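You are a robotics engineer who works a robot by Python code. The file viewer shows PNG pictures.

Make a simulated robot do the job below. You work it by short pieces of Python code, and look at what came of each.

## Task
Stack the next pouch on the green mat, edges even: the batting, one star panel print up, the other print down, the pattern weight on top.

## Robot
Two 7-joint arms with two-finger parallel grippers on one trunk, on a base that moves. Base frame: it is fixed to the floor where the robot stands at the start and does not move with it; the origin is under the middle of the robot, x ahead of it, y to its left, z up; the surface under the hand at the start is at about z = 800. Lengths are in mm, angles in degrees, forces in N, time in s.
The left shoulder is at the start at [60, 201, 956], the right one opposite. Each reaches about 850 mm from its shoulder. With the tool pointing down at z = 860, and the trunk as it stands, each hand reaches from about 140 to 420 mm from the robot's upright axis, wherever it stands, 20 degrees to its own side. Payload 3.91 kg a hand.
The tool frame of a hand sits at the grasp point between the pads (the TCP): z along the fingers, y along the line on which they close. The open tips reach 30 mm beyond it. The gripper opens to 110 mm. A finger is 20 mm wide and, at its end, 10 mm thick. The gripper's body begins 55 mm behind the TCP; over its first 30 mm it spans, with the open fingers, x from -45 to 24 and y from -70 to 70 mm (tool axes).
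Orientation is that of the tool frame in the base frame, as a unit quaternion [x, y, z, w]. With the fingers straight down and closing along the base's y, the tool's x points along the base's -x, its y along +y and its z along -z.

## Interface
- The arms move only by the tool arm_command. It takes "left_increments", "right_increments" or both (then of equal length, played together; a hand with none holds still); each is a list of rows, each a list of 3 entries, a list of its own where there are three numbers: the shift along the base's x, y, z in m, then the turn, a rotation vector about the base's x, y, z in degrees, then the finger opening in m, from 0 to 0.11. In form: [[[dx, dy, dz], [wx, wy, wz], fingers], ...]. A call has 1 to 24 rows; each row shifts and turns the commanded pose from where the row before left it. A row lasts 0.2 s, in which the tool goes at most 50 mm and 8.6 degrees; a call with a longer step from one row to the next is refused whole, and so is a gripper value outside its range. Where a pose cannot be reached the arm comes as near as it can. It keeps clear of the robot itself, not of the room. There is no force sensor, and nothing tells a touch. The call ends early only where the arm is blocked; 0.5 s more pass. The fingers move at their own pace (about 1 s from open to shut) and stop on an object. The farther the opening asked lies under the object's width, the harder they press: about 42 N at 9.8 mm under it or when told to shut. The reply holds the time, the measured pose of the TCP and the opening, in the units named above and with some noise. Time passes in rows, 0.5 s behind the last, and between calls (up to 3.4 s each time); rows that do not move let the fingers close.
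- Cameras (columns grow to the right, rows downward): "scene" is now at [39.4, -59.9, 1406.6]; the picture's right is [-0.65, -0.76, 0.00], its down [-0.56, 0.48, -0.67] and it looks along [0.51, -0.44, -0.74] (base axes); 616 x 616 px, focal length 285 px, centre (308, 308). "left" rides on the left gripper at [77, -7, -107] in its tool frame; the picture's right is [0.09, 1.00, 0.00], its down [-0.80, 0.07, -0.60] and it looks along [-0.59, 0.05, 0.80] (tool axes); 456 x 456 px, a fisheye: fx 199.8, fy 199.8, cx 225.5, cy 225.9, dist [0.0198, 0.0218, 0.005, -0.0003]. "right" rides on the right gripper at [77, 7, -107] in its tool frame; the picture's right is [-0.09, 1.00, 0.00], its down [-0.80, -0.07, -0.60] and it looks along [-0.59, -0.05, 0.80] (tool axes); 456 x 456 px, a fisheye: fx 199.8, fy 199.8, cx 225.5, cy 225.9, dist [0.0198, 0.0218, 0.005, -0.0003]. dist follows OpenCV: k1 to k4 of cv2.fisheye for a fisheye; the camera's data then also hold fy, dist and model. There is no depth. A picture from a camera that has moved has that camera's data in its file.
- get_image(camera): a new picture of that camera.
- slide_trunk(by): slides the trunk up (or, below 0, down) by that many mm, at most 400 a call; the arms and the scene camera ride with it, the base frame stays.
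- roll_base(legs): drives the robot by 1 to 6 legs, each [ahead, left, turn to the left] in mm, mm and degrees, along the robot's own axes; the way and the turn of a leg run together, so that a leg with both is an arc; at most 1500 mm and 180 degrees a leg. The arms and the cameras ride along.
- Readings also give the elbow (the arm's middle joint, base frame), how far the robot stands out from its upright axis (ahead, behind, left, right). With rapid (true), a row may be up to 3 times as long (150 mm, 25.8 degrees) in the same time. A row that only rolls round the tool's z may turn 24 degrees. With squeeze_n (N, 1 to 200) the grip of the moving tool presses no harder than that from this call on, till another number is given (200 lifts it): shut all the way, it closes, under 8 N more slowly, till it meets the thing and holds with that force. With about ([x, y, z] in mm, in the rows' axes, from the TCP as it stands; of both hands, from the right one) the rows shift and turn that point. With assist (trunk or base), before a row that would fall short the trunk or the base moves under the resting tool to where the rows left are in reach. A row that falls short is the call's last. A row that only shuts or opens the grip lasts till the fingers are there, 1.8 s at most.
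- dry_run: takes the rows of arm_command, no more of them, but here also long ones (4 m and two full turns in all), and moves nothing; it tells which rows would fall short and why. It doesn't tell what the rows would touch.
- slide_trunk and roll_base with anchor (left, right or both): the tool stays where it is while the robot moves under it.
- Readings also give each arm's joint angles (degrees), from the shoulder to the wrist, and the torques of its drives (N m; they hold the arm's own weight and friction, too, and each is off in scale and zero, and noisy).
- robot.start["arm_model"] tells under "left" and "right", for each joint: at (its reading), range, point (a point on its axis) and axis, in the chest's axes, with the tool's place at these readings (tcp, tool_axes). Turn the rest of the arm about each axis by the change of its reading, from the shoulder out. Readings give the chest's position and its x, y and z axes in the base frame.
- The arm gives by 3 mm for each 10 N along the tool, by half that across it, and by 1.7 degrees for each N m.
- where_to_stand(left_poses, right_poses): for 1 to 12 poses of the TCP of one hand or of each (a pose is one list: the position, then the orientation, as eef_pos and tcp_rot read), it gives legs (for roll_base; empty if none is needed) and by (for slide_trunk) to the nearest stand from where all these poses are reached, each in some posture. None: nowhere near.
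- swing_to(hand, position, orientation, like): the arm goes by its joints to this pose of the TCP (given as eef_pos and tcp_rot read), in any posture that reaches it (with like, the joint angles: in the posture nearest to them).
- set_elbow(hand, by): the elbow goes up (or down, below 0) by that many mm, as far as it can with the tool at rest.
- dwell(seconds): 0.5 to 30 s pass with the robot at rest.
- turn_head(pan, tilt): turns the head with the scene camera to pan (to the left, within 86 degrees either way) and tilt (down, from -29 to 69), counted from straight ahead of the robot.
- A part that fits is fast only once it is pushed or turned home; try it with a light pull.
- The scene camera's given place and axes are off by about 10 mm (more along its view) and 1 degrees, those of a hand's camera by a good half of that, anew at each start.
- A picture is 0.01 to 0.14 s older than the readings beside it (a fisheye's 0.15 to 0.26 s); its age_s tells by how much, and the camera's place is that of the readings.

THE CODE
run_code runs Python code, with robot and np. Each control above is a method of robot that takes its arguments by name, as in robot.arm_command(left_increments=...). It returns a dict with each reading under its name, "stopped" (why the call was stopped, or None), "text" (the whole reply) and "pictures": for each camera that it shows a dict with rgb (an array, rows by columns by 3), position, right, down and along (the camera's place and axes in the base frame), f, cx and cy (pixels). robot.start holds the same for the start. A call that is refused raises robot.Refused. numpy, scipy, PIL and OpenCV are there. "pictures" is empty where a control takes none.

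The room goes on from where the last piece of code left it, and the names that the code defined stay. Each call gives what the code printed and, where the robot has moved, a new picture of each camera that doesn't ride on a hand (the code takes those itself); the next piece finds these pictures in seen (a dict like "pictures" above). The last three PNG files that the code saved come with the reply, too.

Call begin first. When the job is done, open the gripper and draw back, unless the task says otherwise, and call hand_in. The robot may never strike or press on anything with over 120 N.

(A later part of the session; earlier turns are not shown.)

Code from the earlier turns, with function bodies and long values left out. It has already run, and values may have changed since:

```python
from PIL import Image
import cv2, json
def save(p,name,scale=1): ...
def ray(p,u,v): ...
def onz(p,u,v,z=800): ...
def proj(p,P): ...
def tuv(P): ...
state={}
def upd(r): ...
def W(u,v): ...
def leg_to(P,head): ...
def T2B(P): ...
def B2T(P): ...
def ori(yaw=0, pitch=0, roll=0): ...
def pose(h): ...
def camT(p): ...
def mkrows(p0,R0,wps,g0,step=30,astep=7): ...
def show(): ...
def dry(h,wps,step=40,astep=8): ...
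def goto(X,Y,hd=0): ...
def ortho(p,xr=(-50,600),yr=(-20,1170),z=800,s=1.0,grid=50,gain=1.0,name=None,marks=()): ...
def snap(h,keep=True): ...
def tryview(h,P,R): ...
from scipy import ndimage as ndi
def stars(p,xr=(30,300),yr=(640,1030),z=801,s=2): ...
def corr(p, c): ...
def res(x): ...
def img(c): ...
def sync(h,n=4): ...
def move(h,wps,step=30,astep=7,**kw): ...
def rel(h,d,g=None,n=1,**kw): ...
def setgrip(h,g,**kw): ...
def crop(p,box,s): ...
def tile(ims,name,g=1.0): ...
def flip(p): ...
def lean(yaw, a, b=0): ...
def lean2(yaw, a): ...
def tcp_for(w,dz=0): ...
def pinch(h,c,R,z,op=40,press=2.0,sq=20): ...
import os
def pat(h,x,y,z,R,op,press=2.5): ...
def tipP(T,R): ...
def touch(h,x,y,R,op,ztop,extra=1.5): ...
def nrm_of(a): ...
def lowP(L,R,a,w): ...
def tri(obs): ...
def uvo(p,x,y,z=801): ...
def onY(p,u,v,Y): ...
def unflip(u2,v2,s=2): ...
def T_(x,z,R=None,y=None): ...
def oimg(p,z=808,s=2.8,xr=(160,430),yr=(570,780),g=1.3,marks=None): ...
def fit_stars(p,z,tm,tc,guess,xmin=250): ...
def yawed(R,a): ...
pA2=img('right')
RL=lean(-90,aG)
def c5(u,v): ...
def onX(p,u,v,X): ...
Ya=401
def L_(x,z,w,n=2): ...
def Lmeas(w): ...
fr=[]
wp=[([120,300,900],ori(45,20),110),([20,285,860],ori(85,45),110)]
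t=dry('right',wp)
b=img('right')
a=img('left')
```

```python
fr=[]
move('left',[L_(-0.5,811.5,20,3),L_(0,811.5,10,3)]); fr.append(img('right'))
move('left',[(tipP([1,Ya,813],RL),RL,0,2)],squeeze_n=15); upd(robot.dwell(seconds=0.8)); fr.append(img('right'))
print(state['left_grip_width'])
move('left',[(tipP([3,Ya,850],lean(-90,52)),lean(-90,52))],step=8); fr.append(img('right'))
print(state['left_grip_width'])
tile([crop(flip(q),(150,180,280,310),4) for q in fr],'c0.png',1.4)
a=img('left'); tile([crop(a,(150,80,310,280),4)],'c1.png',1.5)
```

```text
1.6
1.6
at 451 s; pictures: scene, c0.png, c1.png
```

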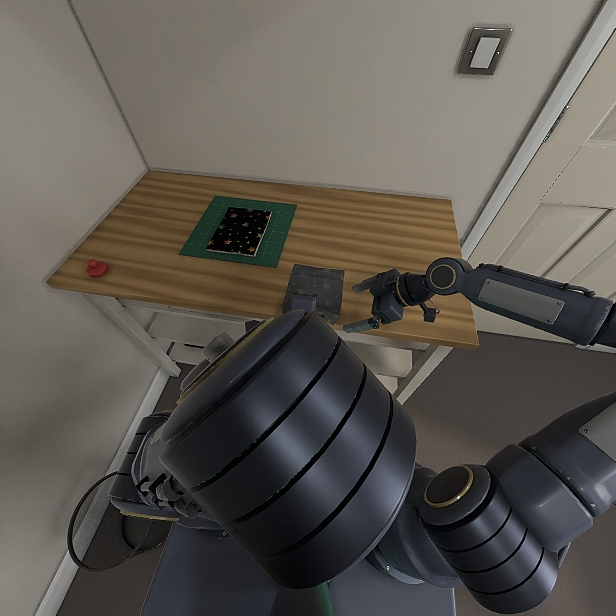

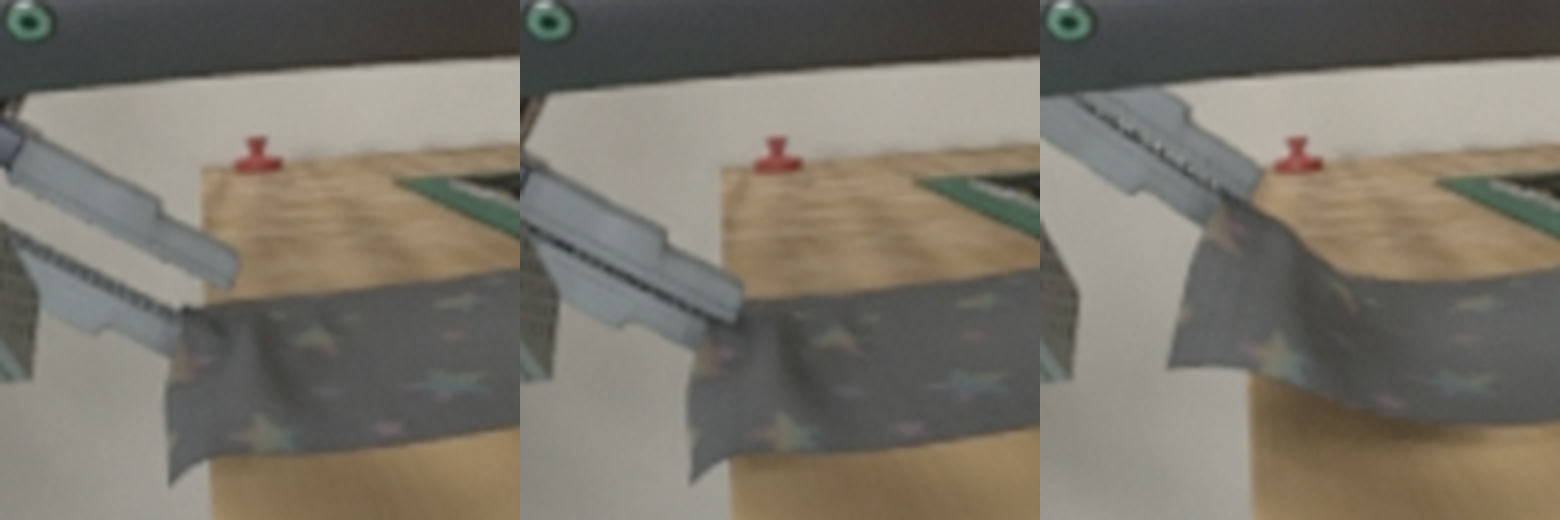

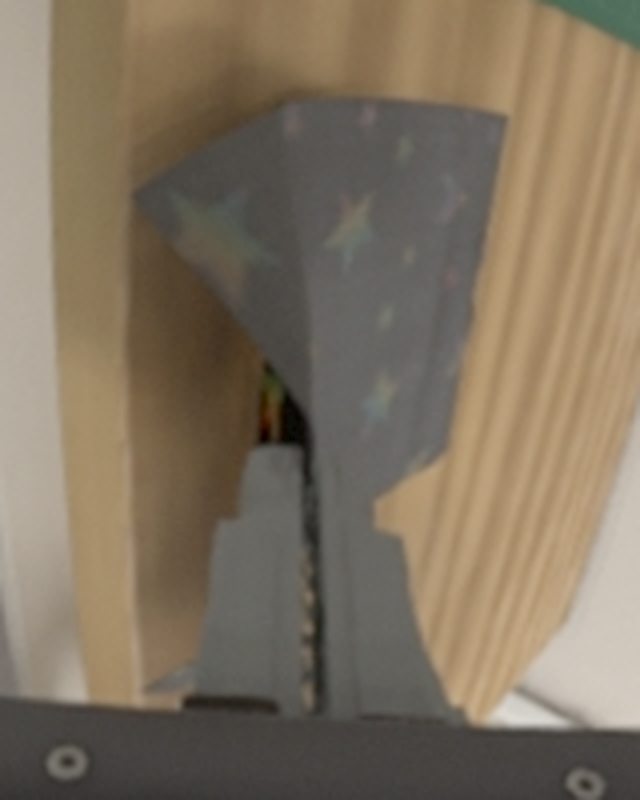

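```python
move('right',[([100,200,930],ori(80,45),110)])
R25=lean(-90,25)
wp=[(tipP([40,Ya,920],lean(-90,35)),lean(-90,35)),(tipP([110,Ya,1030],R25),R25)]
t=dry('left',wp); print(t)
if 'every row' in t: move('left',wp,step=14,astep=3)
upd(robot.dwell(seconds=0.5)); print(state['left_grip_width'])
b=img('right'); a=img('left')
tile([crop(flip(b),(100,150,340,380),3),crop(a,(100,50,340,280),3)],'c0.png',1.4)
show()
```

```text
every row is in reach
1.5
left [  99.7  403.5 1057.3] z [ 0.429 -0.001 -0.903] y [0.903 0.005 0.429] grip 1.5 elbow [-297.  449. 1291.] q [-69.9, 35.9, -63.8, 84.2, 8.1, 56.9, -80.2]
right [102.3 202.7 930.4] z [ 0.122  0.694 -0.709] y [-0.985  0.173  0.   ] grip 109.7 elbow [-179. -118. 1099.] q [44.5, 51.7, 70.3, 90.0, -30.8, 56.6, -56.8]
robot [-422.  326.] -0.5 trunk [-410.0, 180.0] t 458.2
at 459 s; pictures: scene, c0.png
```

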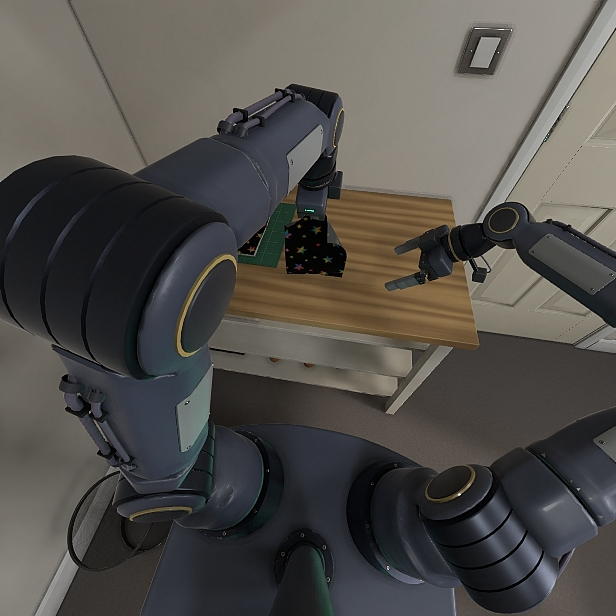

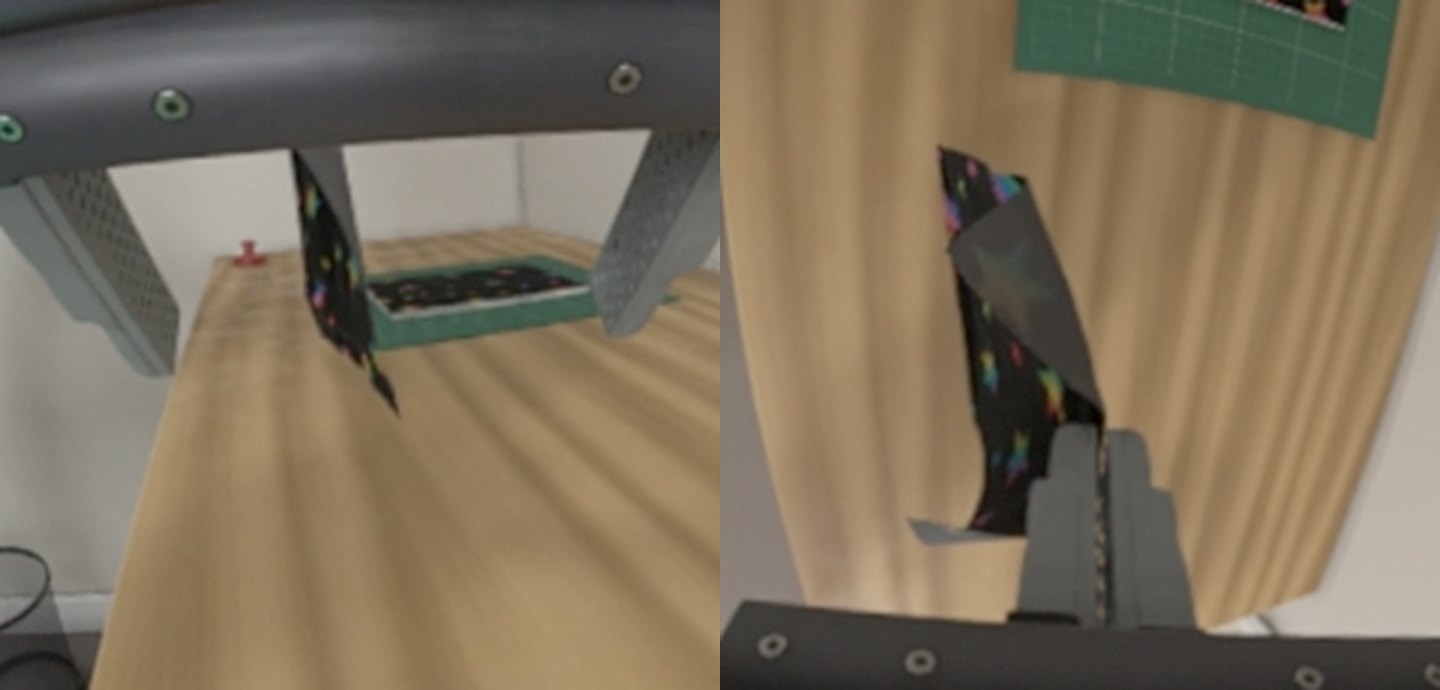

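```python
goto(-337,485)
sync('left',3); sync('right',2); show()
w=([300,440,915],ori(78,52))
t=dry('right',[w]); print(t)
R35=lean(-90,36)
wp=[(tipP([415,672,1030],R35),R35)]
t=dry('left',wp); print(t)
if 'every row' in t: move('left',wp,step=18)
t=dry('right',[w]); print(t)
if 'every row' in t: move('right',[w])
upd(robot.dwell(seconds=1))
a=img('right'); g=img('left'); sc=img('scene')
tile([crop(flip(a),(130,170,330,360),3.5),crop(g,(100,50,340,280),3)],'c0.png',1.4)
tile([crop(sc,(230,140,350,300),6)],'c1.png',1.4); show()
```

```text
left [ 182.3  567.8 1059.2] z [ 0.421  0.004 -0.907] y [0.907 0.01  0.421] grip 1.5 elbow [-214.  611. 1288.] q [-69.5, 36.1, -63.6, 83.7, 8.2, 57.6, -80.3]
right [188.1 366.2 929.5] z [ 0.114  0.697 -0.708] y [-0.987  0.161 -0.   ] grip 109.7 elbow [ -87.   44. 1096.] q [44.6, 51.8, 70.4, 90.0, -30.7, 56.6, -56.8]
robot [-343.  488.] 0.0 trunk [-410.0, 180.0] t 464.1
every row is in reach
every row is in reach
every row is in reach
left [ 398.   671.5 1051.2] z [ 0.588 -0.    -0.809] y [ 0.809 -0.003  0.588] grip 1.5 elbow [ -33.  649. 1192.] q [-25.6, 54.2, -47.1, 39.1, 19.5, 58.9, -95.2]
right [299.8 442.1 916.8] z [ 0.165  0.769 -0.617] y [-0.977  0.211  0.001] grip 109.7 elbow [   2.  117. 1046.] q [25.6, 66.3, 64.2, 64.9, -31.9, 56.0, -59.0]
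robot [-343.  488.] 0.0 trunk [-410.0, 180.0] t 470.8
at 471 s; pictures: scene, c0.png, c1.png
```

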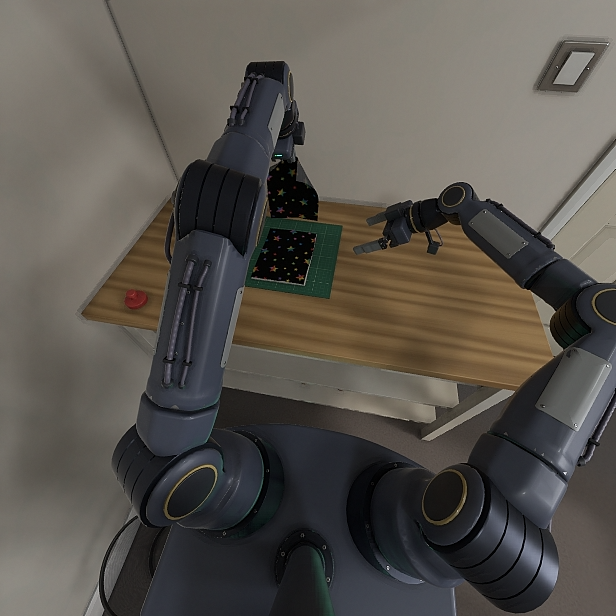

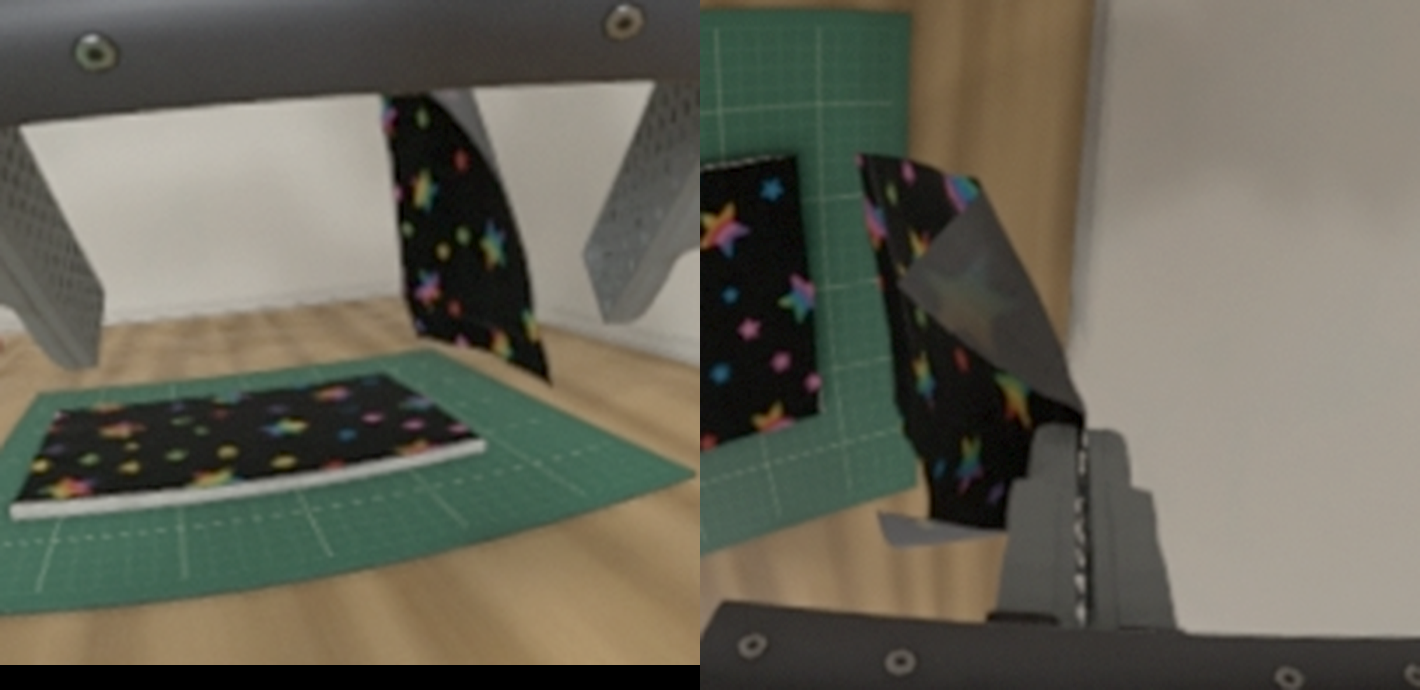

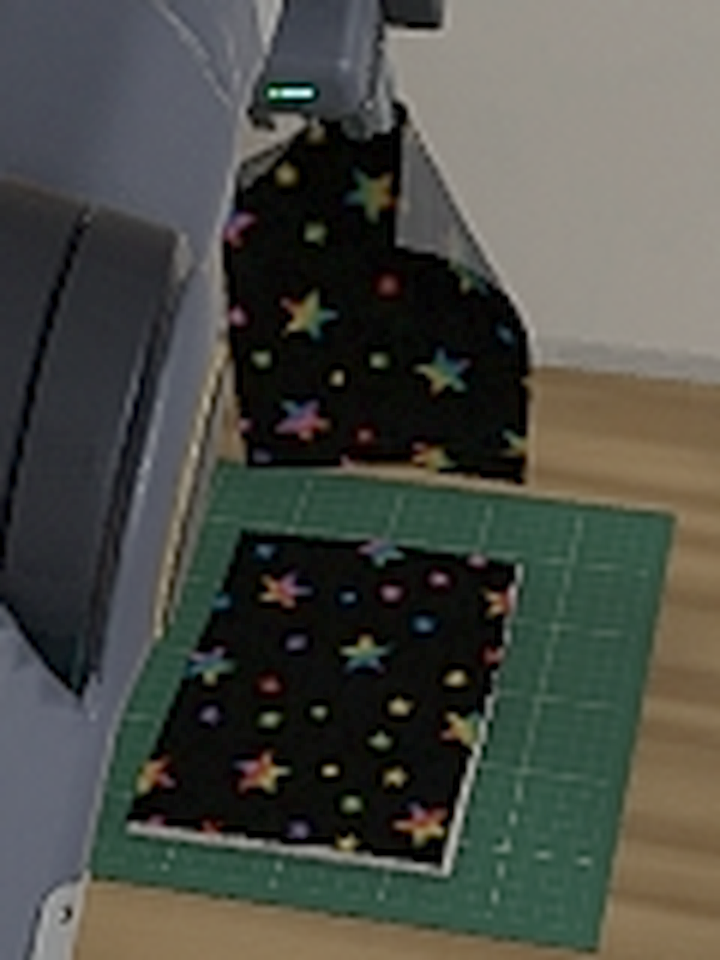

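```python
YS=672
def c35(u,v,x0=130,y0=170,s=3.5): return (455.5-(x0+u/s),455.5-(y0+v/s))
print(onY(a,*c35(551,385),598).round(),onY(a,*c35(420,335),745).round())
fr=[];gl=[]
move('left',[T_(416,1011,R35),T_(405,1001,R35),T_(379,991,R35)],step=7); fr.append(img('right'))
move('left',[T_(332,969,R35)],step=8); fr.append(img('right'))
move('left',[T_(291,935,R35)],step=8); fr.append(img('right')); gl.append(img('left'))
move('left',[T_(264,900,R35)],step=7); fr.append(img('right')); gl.append(img('left'))
tile([crop(flip(q),(140,190,310,330),2.4) for q in fr],'c0.png',1.3)
tile([crop(q,(40,40,340,290),2.5) for q in gl],'c1.png',1.3)
```

```text
[435. 598. 829.] [424. 745. 831.]
at 480 s; pictures: scene, c0.png, c1.png
```

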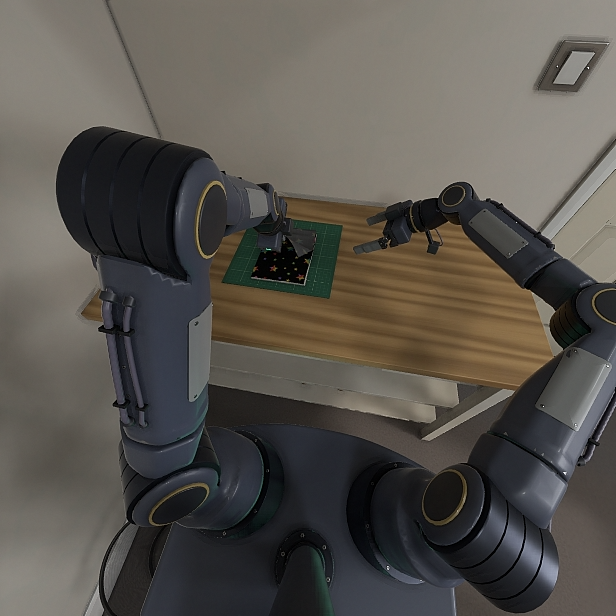

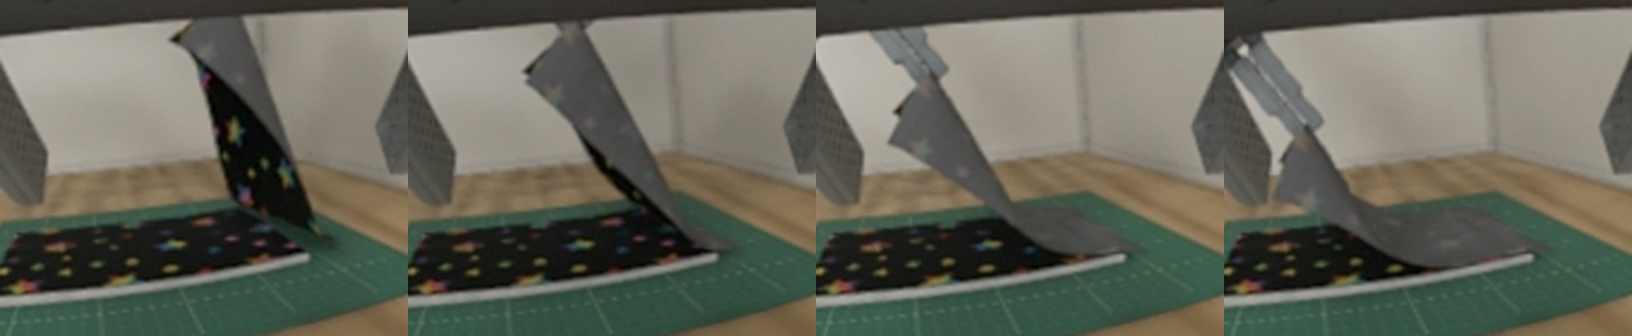

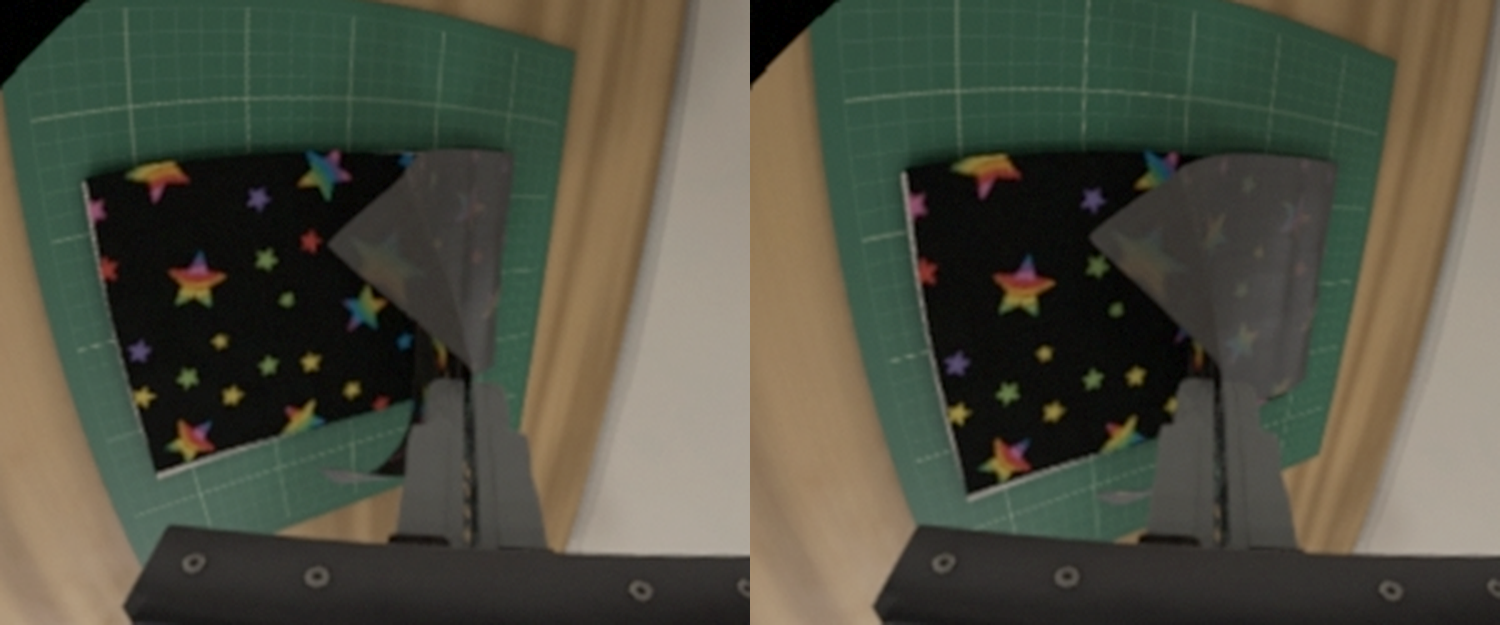

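```python
w=([270,450,905],ori(80,48))
t=dry('right',[w]); print(t)
if 'every row' in t: move('right',[w])
fr=[];gl=[]
move('left',[T_(247,876,R35)],step=6); fr.append(img('right')); gl.append(img('left'))
move('left',[T_(232,853,R35)],step=6); fr.append(img('right')); gl.append(img('left'))
tile([crop(flip(q),(130,190,340,330),3.5) for q in fr],'c0.png',1.3)
tile([crop(q,(40,40,340,290),2.5) for q in gl],'c1.png',1.3)
tile([oimg(gl[-1],811),oimg(fr[-1],811)],'o1.png')
```

```text
every row is in reach
at 484 s; pictures: scene, c0.png, c1.png, o1.png
```

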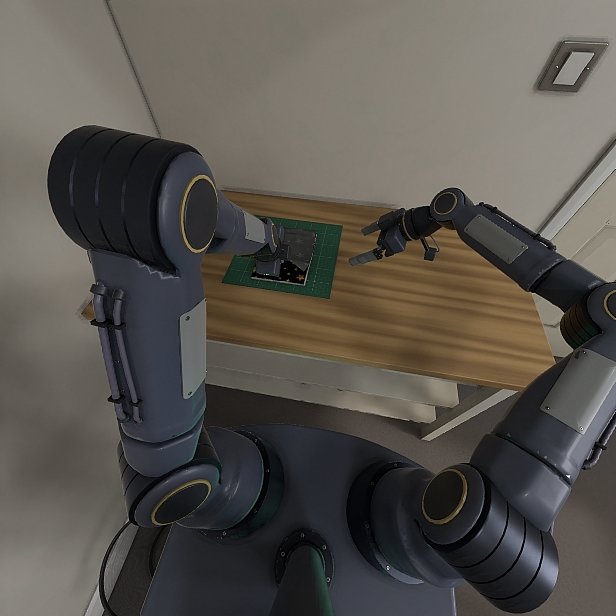

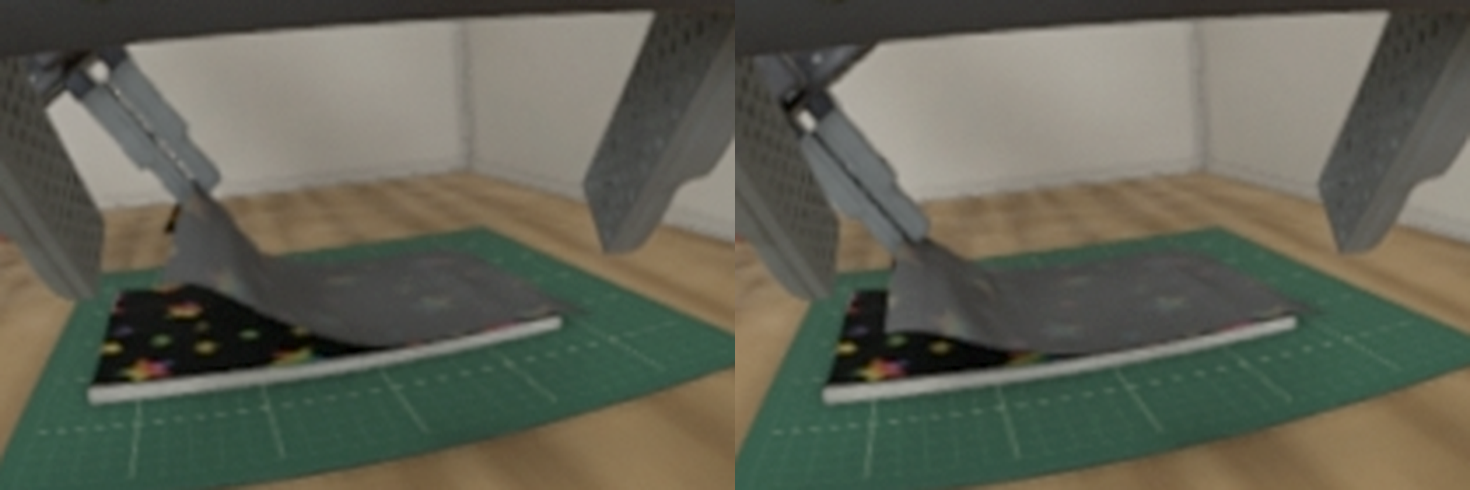

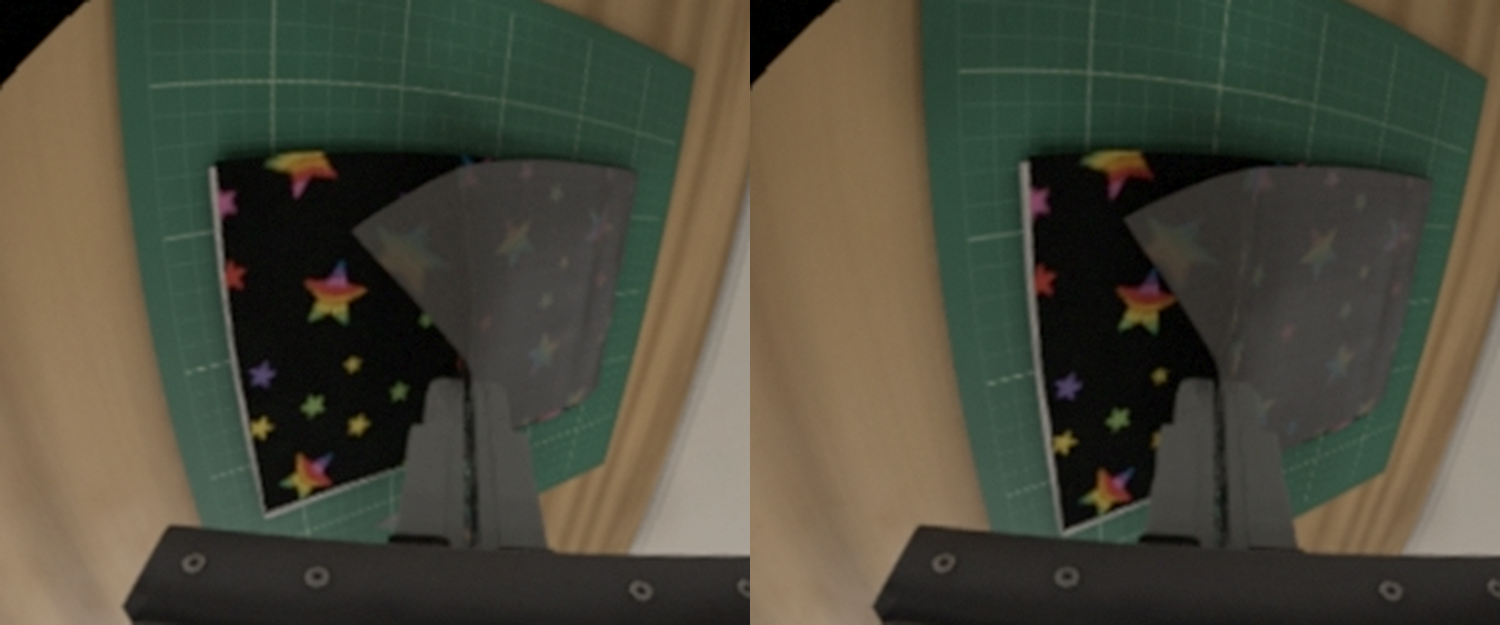

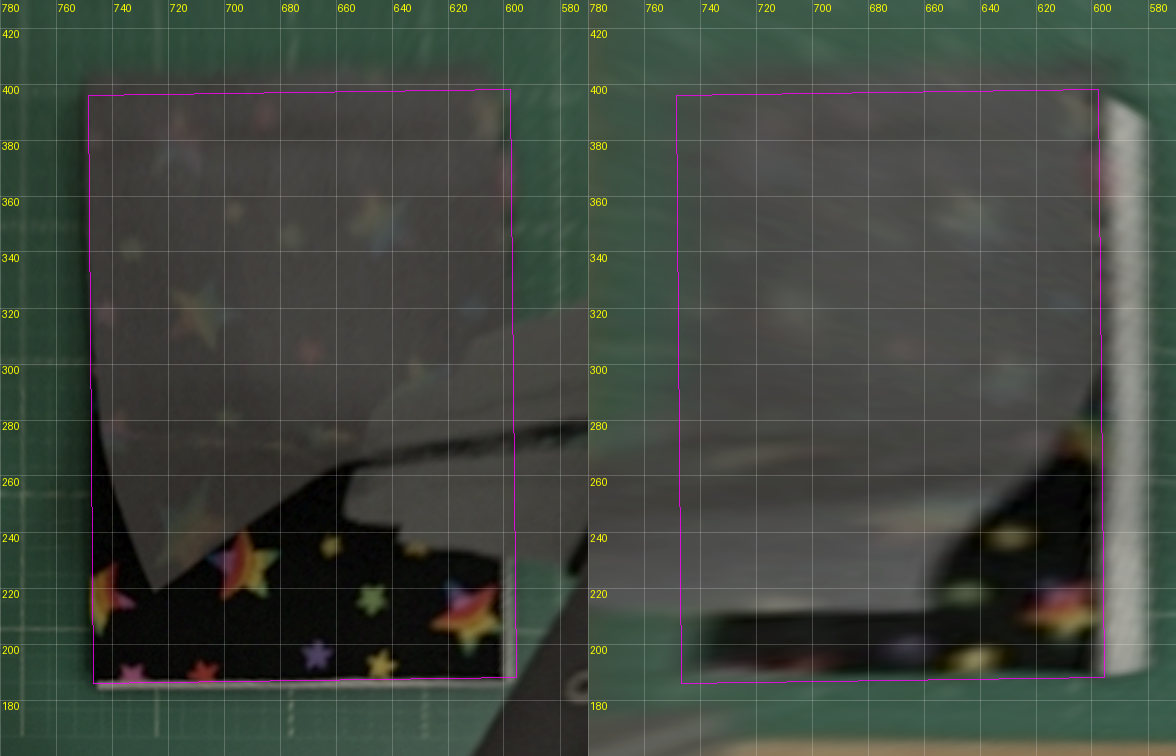

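```python
def chroma(o):
    o=o.astype(np.float32); g=cv2.GaussianBlur(o,(0,0),1.0); bg=cv2.medianBlur(o.astype(np.uint8),61).astype(np.float32)
    return np.clip(g-bg,-12,30)
# template stars of panel A (back), read from pA2, refined by centroid
def refine(p,z,pts,r=8,s=3):
    out=[]
    for x_,y_ in pts:
        c=np.array([x_,y_],float)
        for it in range(3):
            o=ortho(p,(c[0]-r-4,c[0]+r+4),(c[1]-r-4,c[1]+r+4),z,s).astype(float)
            n=o.shape[0]; yy,xx=np.mgrid[:o.shape[0],:o.shape[1]]; rr=np.hypot(yy-(r+4)*s,xx-(r+4)*s)/s
            bg=np.median(o[(rr>r)&(rr<r+4)],0)
            d=ndi.gaussian_filter(np.abs((o-bg)-(o-bg).mean(-1,keepdims=True)*0.6).sum(-1),2)
            w=np.maximum(d-0.5*d[rr<r].max(),0)*(rr<r)
            cy,cx=ndi.center_of_mass(w); c=np.array([c[0]+r+4-cy/s,c[1]+r+4-cx/s])
        out.append(c)
    return np.array(out)
tA=refine(pA2,801.5,[(115,395.5),(168,420),(157,400),(157,457),(129,336),(89,429),(133,467.5),(77,333),(68,362),(64,441)])
print(tA.round(1))
th0=np.radians(1.4); R0=np.array([[np.cos(th0),-np.sin(th0)],[np.sin(th0),np.cos(th0)]])
qA=(tA-[125.1,398.5])@R0.T
def fitA(p,z,c,idx=(0,1,2,3,6),th=0):
    idx=list(idx); q=qA[idx]; t=np.radians(th)
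    Rm=np.array([[np.cos(t),-np.sin(t)],[np.sin(t),np.cos(t)]])
    B=refine(p,z,q@Rm.T+c); A=q; a0=A-A.mean(0); b0=B-B.mean(0)
    t=np.arctan2((a0[:,0]*b0[:,1]-a0[:,1]*b0[:,0]).sum(),(a0*b0).sum())
    Rm=np.array([[np.cos(t),-np.sin(t)],[np.sin(t),np.cos(t)]]); cc=B.mean(0)-Rm@A.mean(0)
    return cc.round(1),round(np.degrees(t),2),'scale',round(np.sqrt((b0**2).sum()/(a0**2).sum()),3),'rms',round(np.sqrt(((A@Rm.T+cc-B)**2).sum(1).mean()),2)
for z in (810,811,812): print(z,fitA(gl[-1],z,np.array([315,672])))
move('left',[T_(241,872,R35)],step=6)
move('left',[T_(222,872,R35)],step=3)
upd(robot.dwell(seconds=0.5))
g=img('left'); a=img('right')
for z in (810,811,812): print(z,fitA(g,z,np.array([299,672])))
tile([oimg(g,811),oimg(a,811)],'o1.png')
tile([crop(flip(a),(130,190,340,330),5)],'c0.png',1.3)
```

```text
[[115.6 395.6]
 [167.6 420.1]
 [157.4 400.3]
 [156.2 457.4]
 [128.5 336.3]
 [ 89.1 428.9]
 [132.6 475.3]
 [ 76.7 332.7]
 [ 67.3 362.1]
 [ 63.1 440.8]]
810 (array([315.1, 671.3]), np.float64(1.75), 'scale', np.float64(0.965), 'rms', np.float64(2.11))
811 (array([313.8, 671.6]), np.float64(1.62), 'scale', np.float64(0.958), 'rms', np.float64(2.28))
812 (array([312.5, 672. ]), np.float64(1.48), 'scale', np.float64(0.951), 'rms', np.float64(2.48))
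810 (array([297.4, 669.8]), np.float64(1.97), 'scale', np.float64(0.967), 'rms', np.float64(1.99))
811 (array([296.4, 670.1]), np.float64(1.8), 'scale', np.float64(0.96), 'rms', np.float64(2.27))
812 (array([295.3, 670.5]), np.float64(1.55), 'scale', np.float64(0.954), 'rms', np.float64(2.48))
at 487 s; pictures: scene, o1.png, c0.png
```

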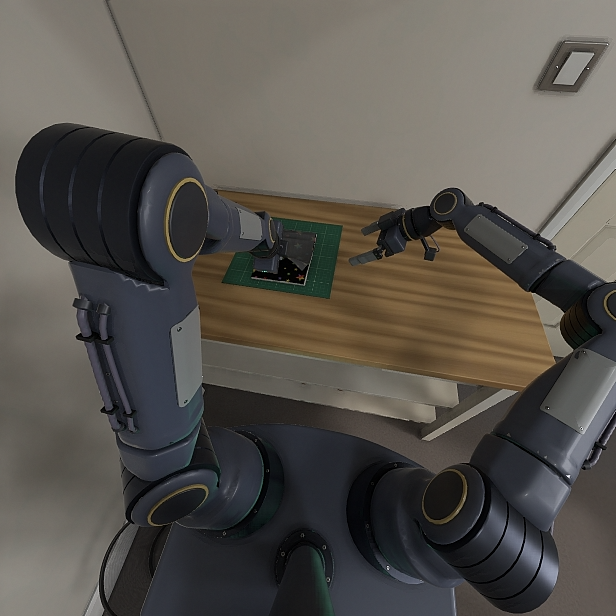

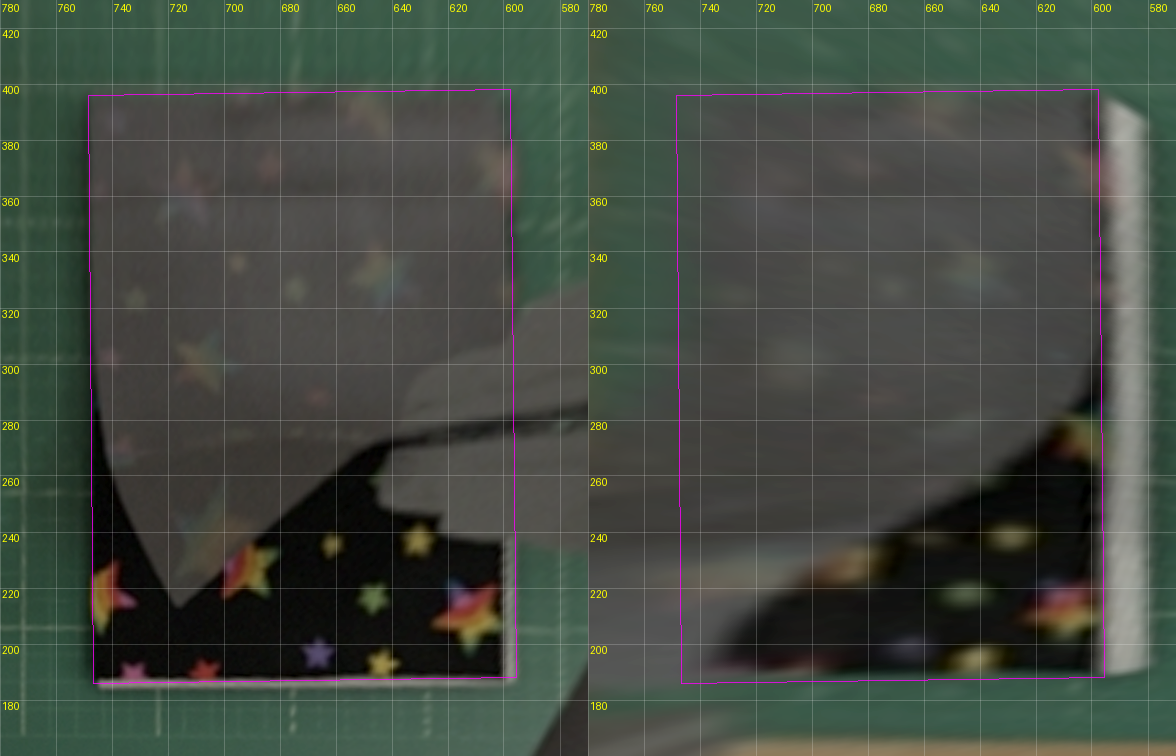

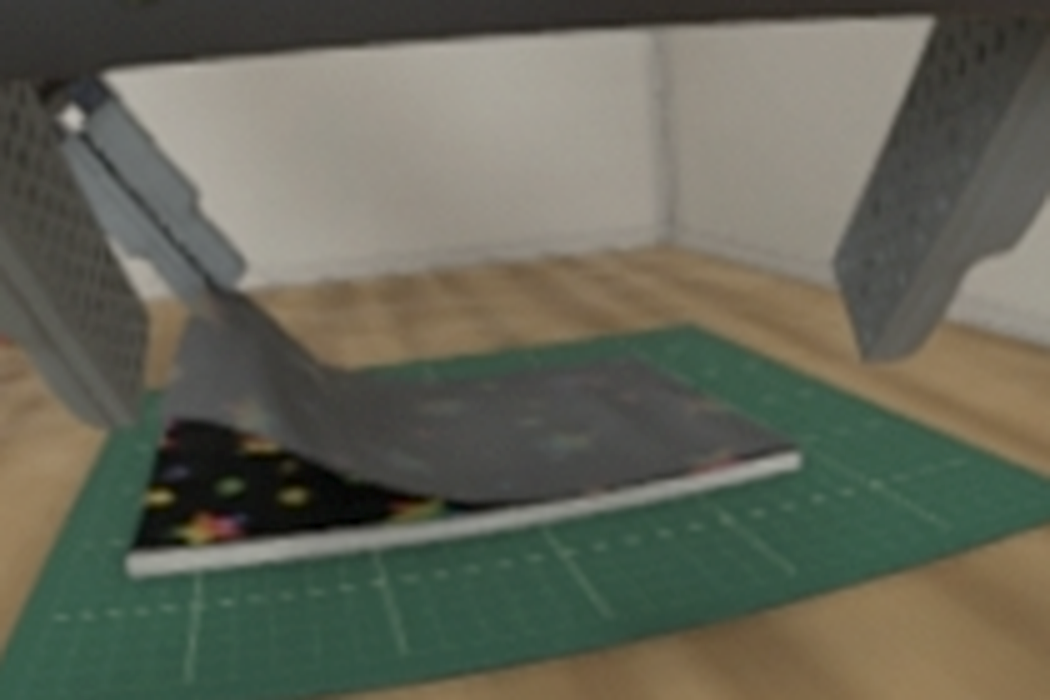

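```python
YS=673
fr=[];gl=[]
for x_,z_ in [(212,854),(205,840),(201,830)]:
    move('left',[T_(x_,z_,R35)],step=4); fr.append(img('right')); gl.append(img('left'))
tile([crop(flip(q),(140,220,260,330),4.3) for q in fr],'c0.png',1.4)
tile([crop(q,(110,70,300,290),2.8) for q in gl],'c1.png',1.4)
print(fitA(gl[-1],811,np.array([294,672]),(0,1,2,3)))
tile([oimg(gl[-1],811),oimg(fr[-1],811)],'o1.png')
```

```text
(array([292.3, 672.2]), np.float64(0.8), 'scale', np.float64(0.987), 'rms', np.float64(0.47))
at 491 s; pictures: scene, c0.png, c1.png, o1.png
```

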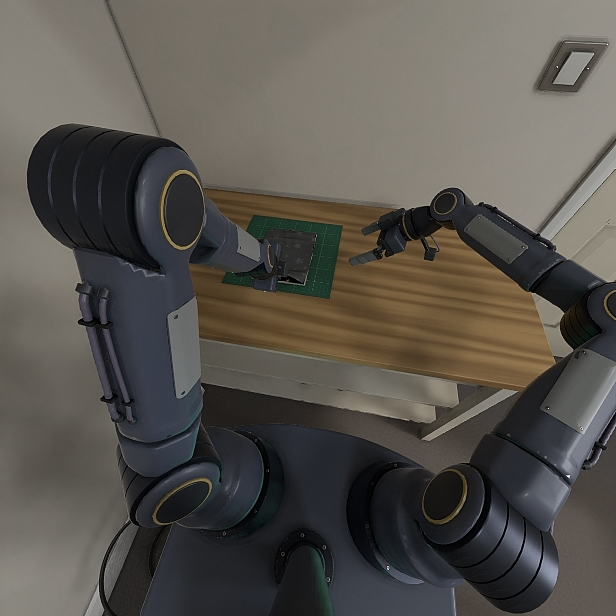

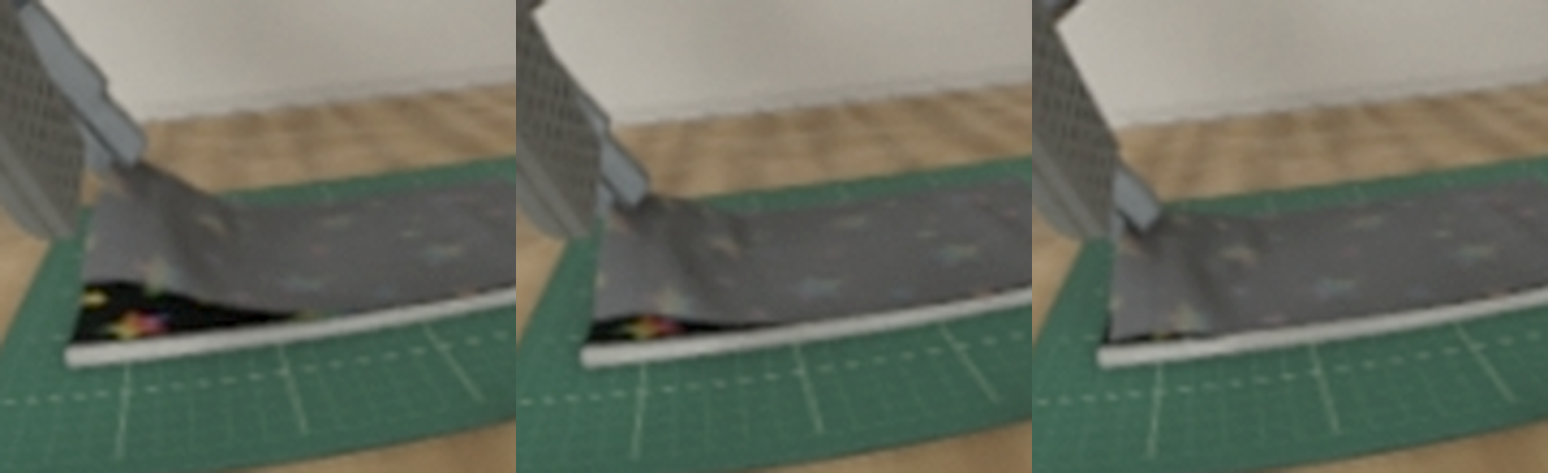

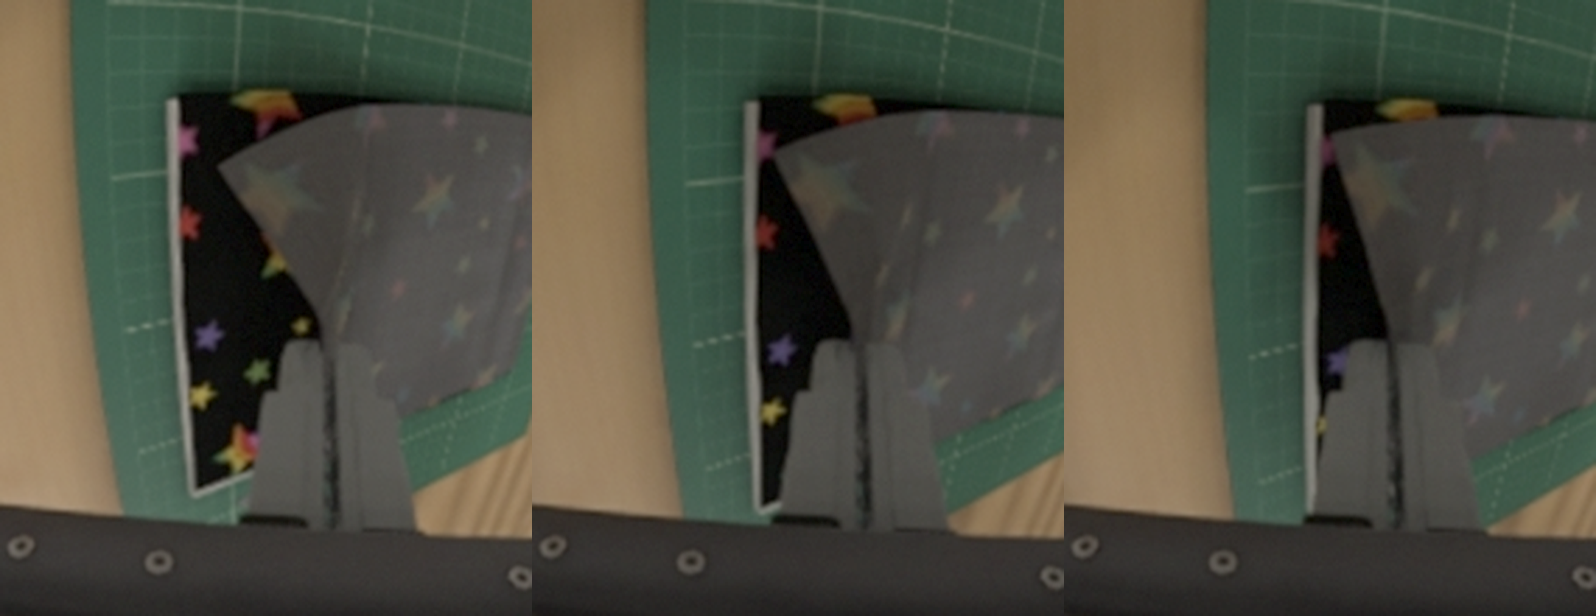

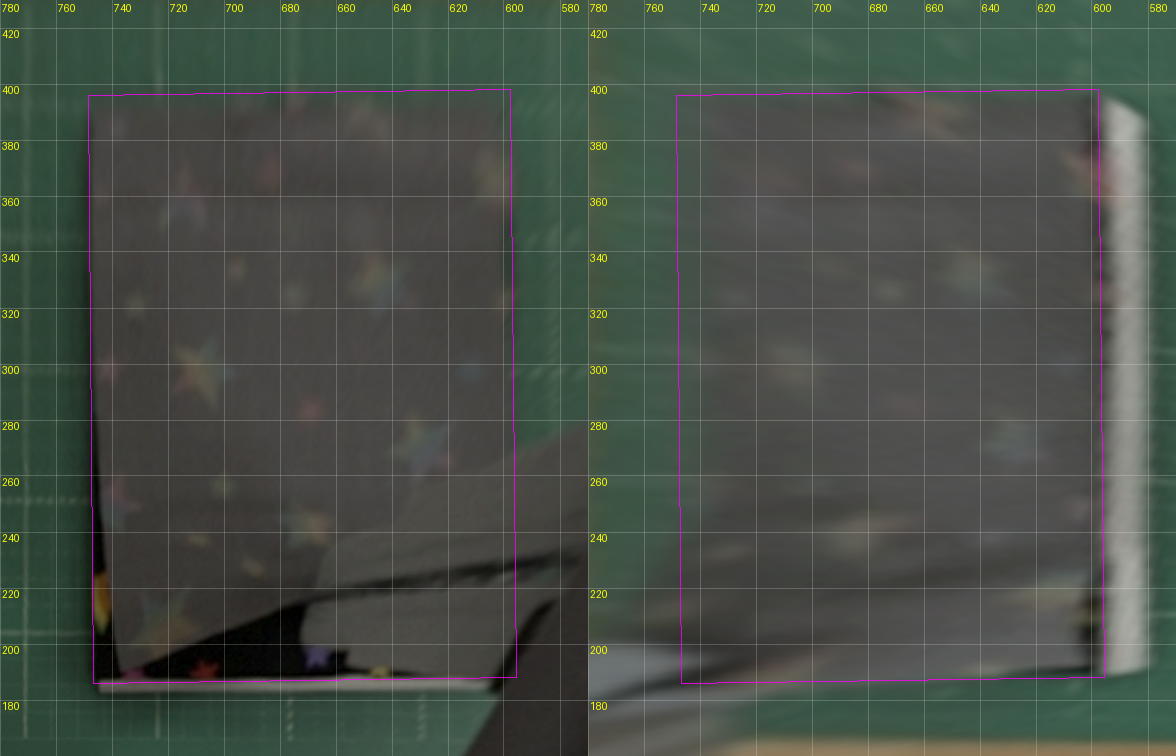

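```python
T=np.array([199.5,673.5,821])
move('left',[(tipP(T,R35),R35,None,3)])
n36=nrm_of(36)
fr=[img('right')]
move('left',[(tipP(T+n36*5,R35),R35,13,3)]); fr.append(img('right'))
move('left',[(tipP(T+n36*5+[-15,0,0],R35),R35,13)],step=4); fr.append(img('right'))
move('left',[(tipP(T+n36*5+[-40,0,2],R35),R35,13)],step=6); fr.append(img('right'))
tile([crop(flip(q),(130,220,310,330),2.2) for q in fr],'c0.png',1.3)
move('left',[(tipP(T+[-50,0,80],R35),R35,30)])
move('left',[([230,690,950],lean(-45,15),110),([300,680,950],ori(0,10),110)])
upd(robot.dwell(seconds=0.5))
b=img('left'); a=img('right')
print(fitA(b,811,np.array([293,672]),(0,1,2,3,4,5,7,8,9)))
oimg(b,810.5,4).save('o1.png'); tile([crop(flip(a),(130,220,340,330),5)],'c1.png',1.3)
```

```text
(array([296.3, 672.8]), np.float64(0.61), 'scale', np.float64(0.999), 'rms', np.float64(0.22))
at 500 s; pictures: scene, c0.png, o1.png, c1.png
```

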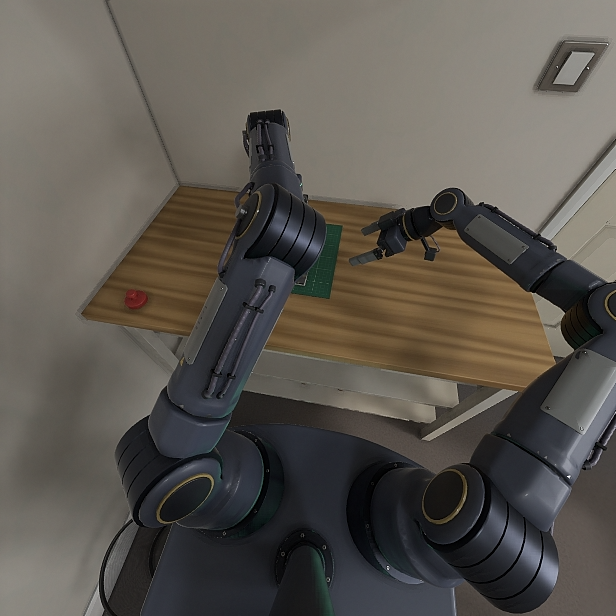

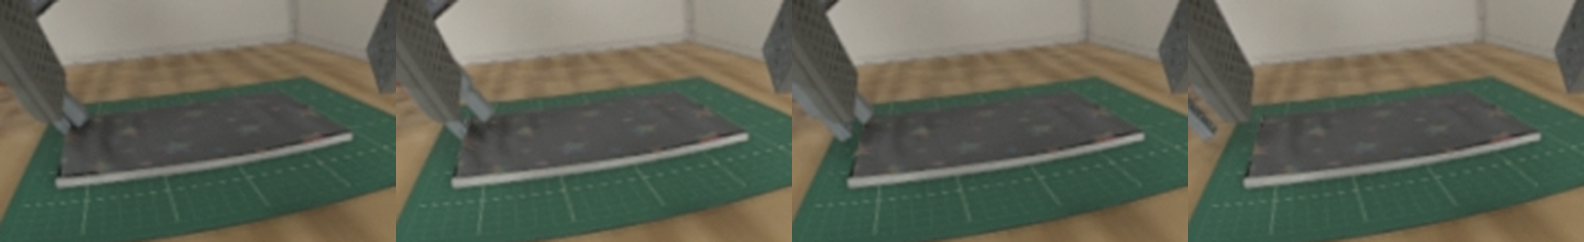

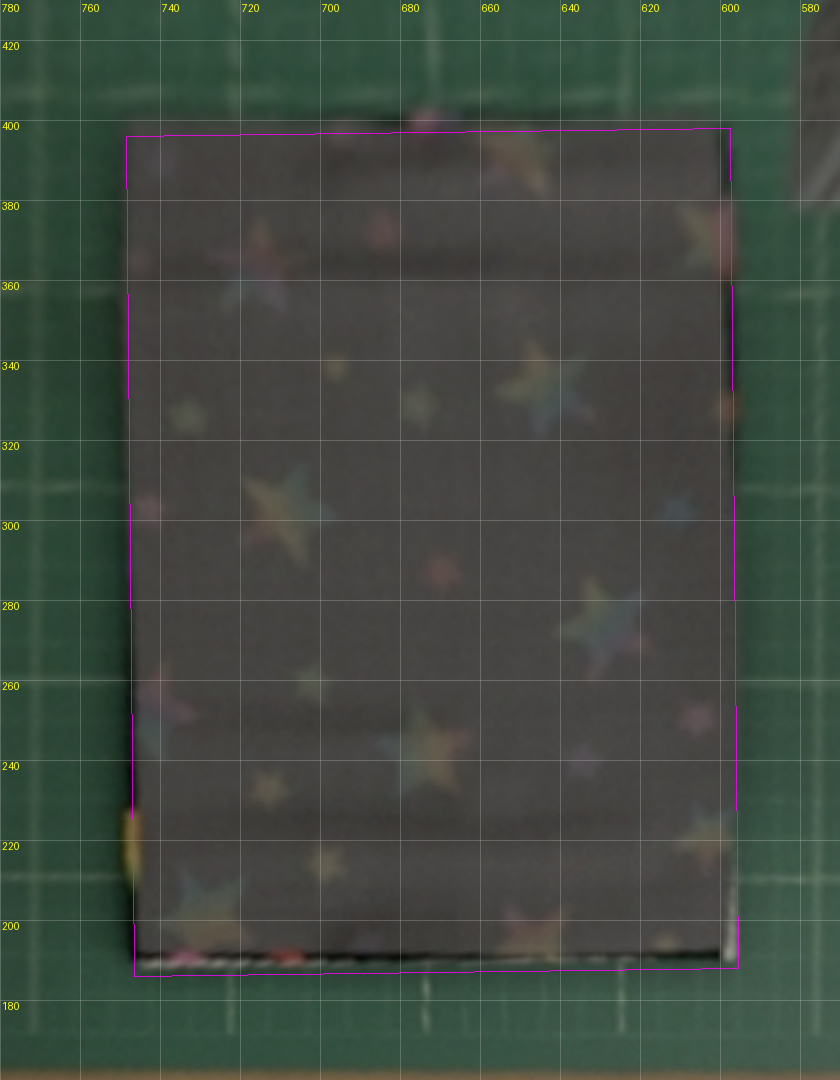

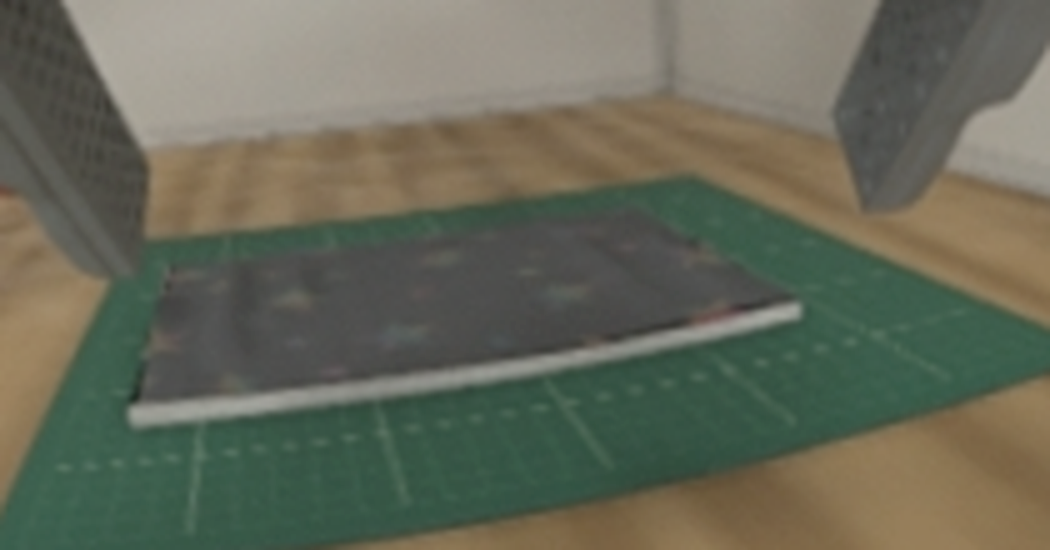

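```python
topA=b
move('left',[([150,900,950],ori(0,0),60)]); print(B2T(state['left_elbow']).round())
wp=[([62,1016,900],ori(0),60)]
t=dry('left',wp); print(t)
if 'every row' in t: move('left',wp)
upd(robot.dwell(seconds=0.5))
b=img('left'); save(b,'c0.png',2)
ims_=[]
for z in (814,839):
    ortho(b,(10,110),(965,1065),z,6,grid=10,name='_t.png'); ims_.append(Image.open('_t.png').copy())
os.remove('_t.png'); tile(ims_,'o1.png'); show()
```

```text
deviation [ 2.1 -3.4 -0.8] 0.3
[ -63.  678. 1220.]
every row is in reach
left [  64.  1014.6  899.6] z [ 0.002 -0.001 -1.   ] y [ 0.004  1.    -0.001] grip 62.0 elbow [ -60.  751. 1216.] q [-8.2, 41.5, -77.2, 81.7, 32.2, 69.5, -65.7]
right [269.6 452.  908.1] z [ 0.131  0.732 -0.669] y [-0.984  0.179  0.003] grip 109.7 elbow [  -5.  112. 1059.] q [26.4, 63.9, 63.5, 71.9, -34.7, 54.7, -55.1]
robot [-343.  488.] 0.0 trunk [-410.0, 180.0] t 506.6
at 507 s; pictures: scene, c0.png, o1.png
```

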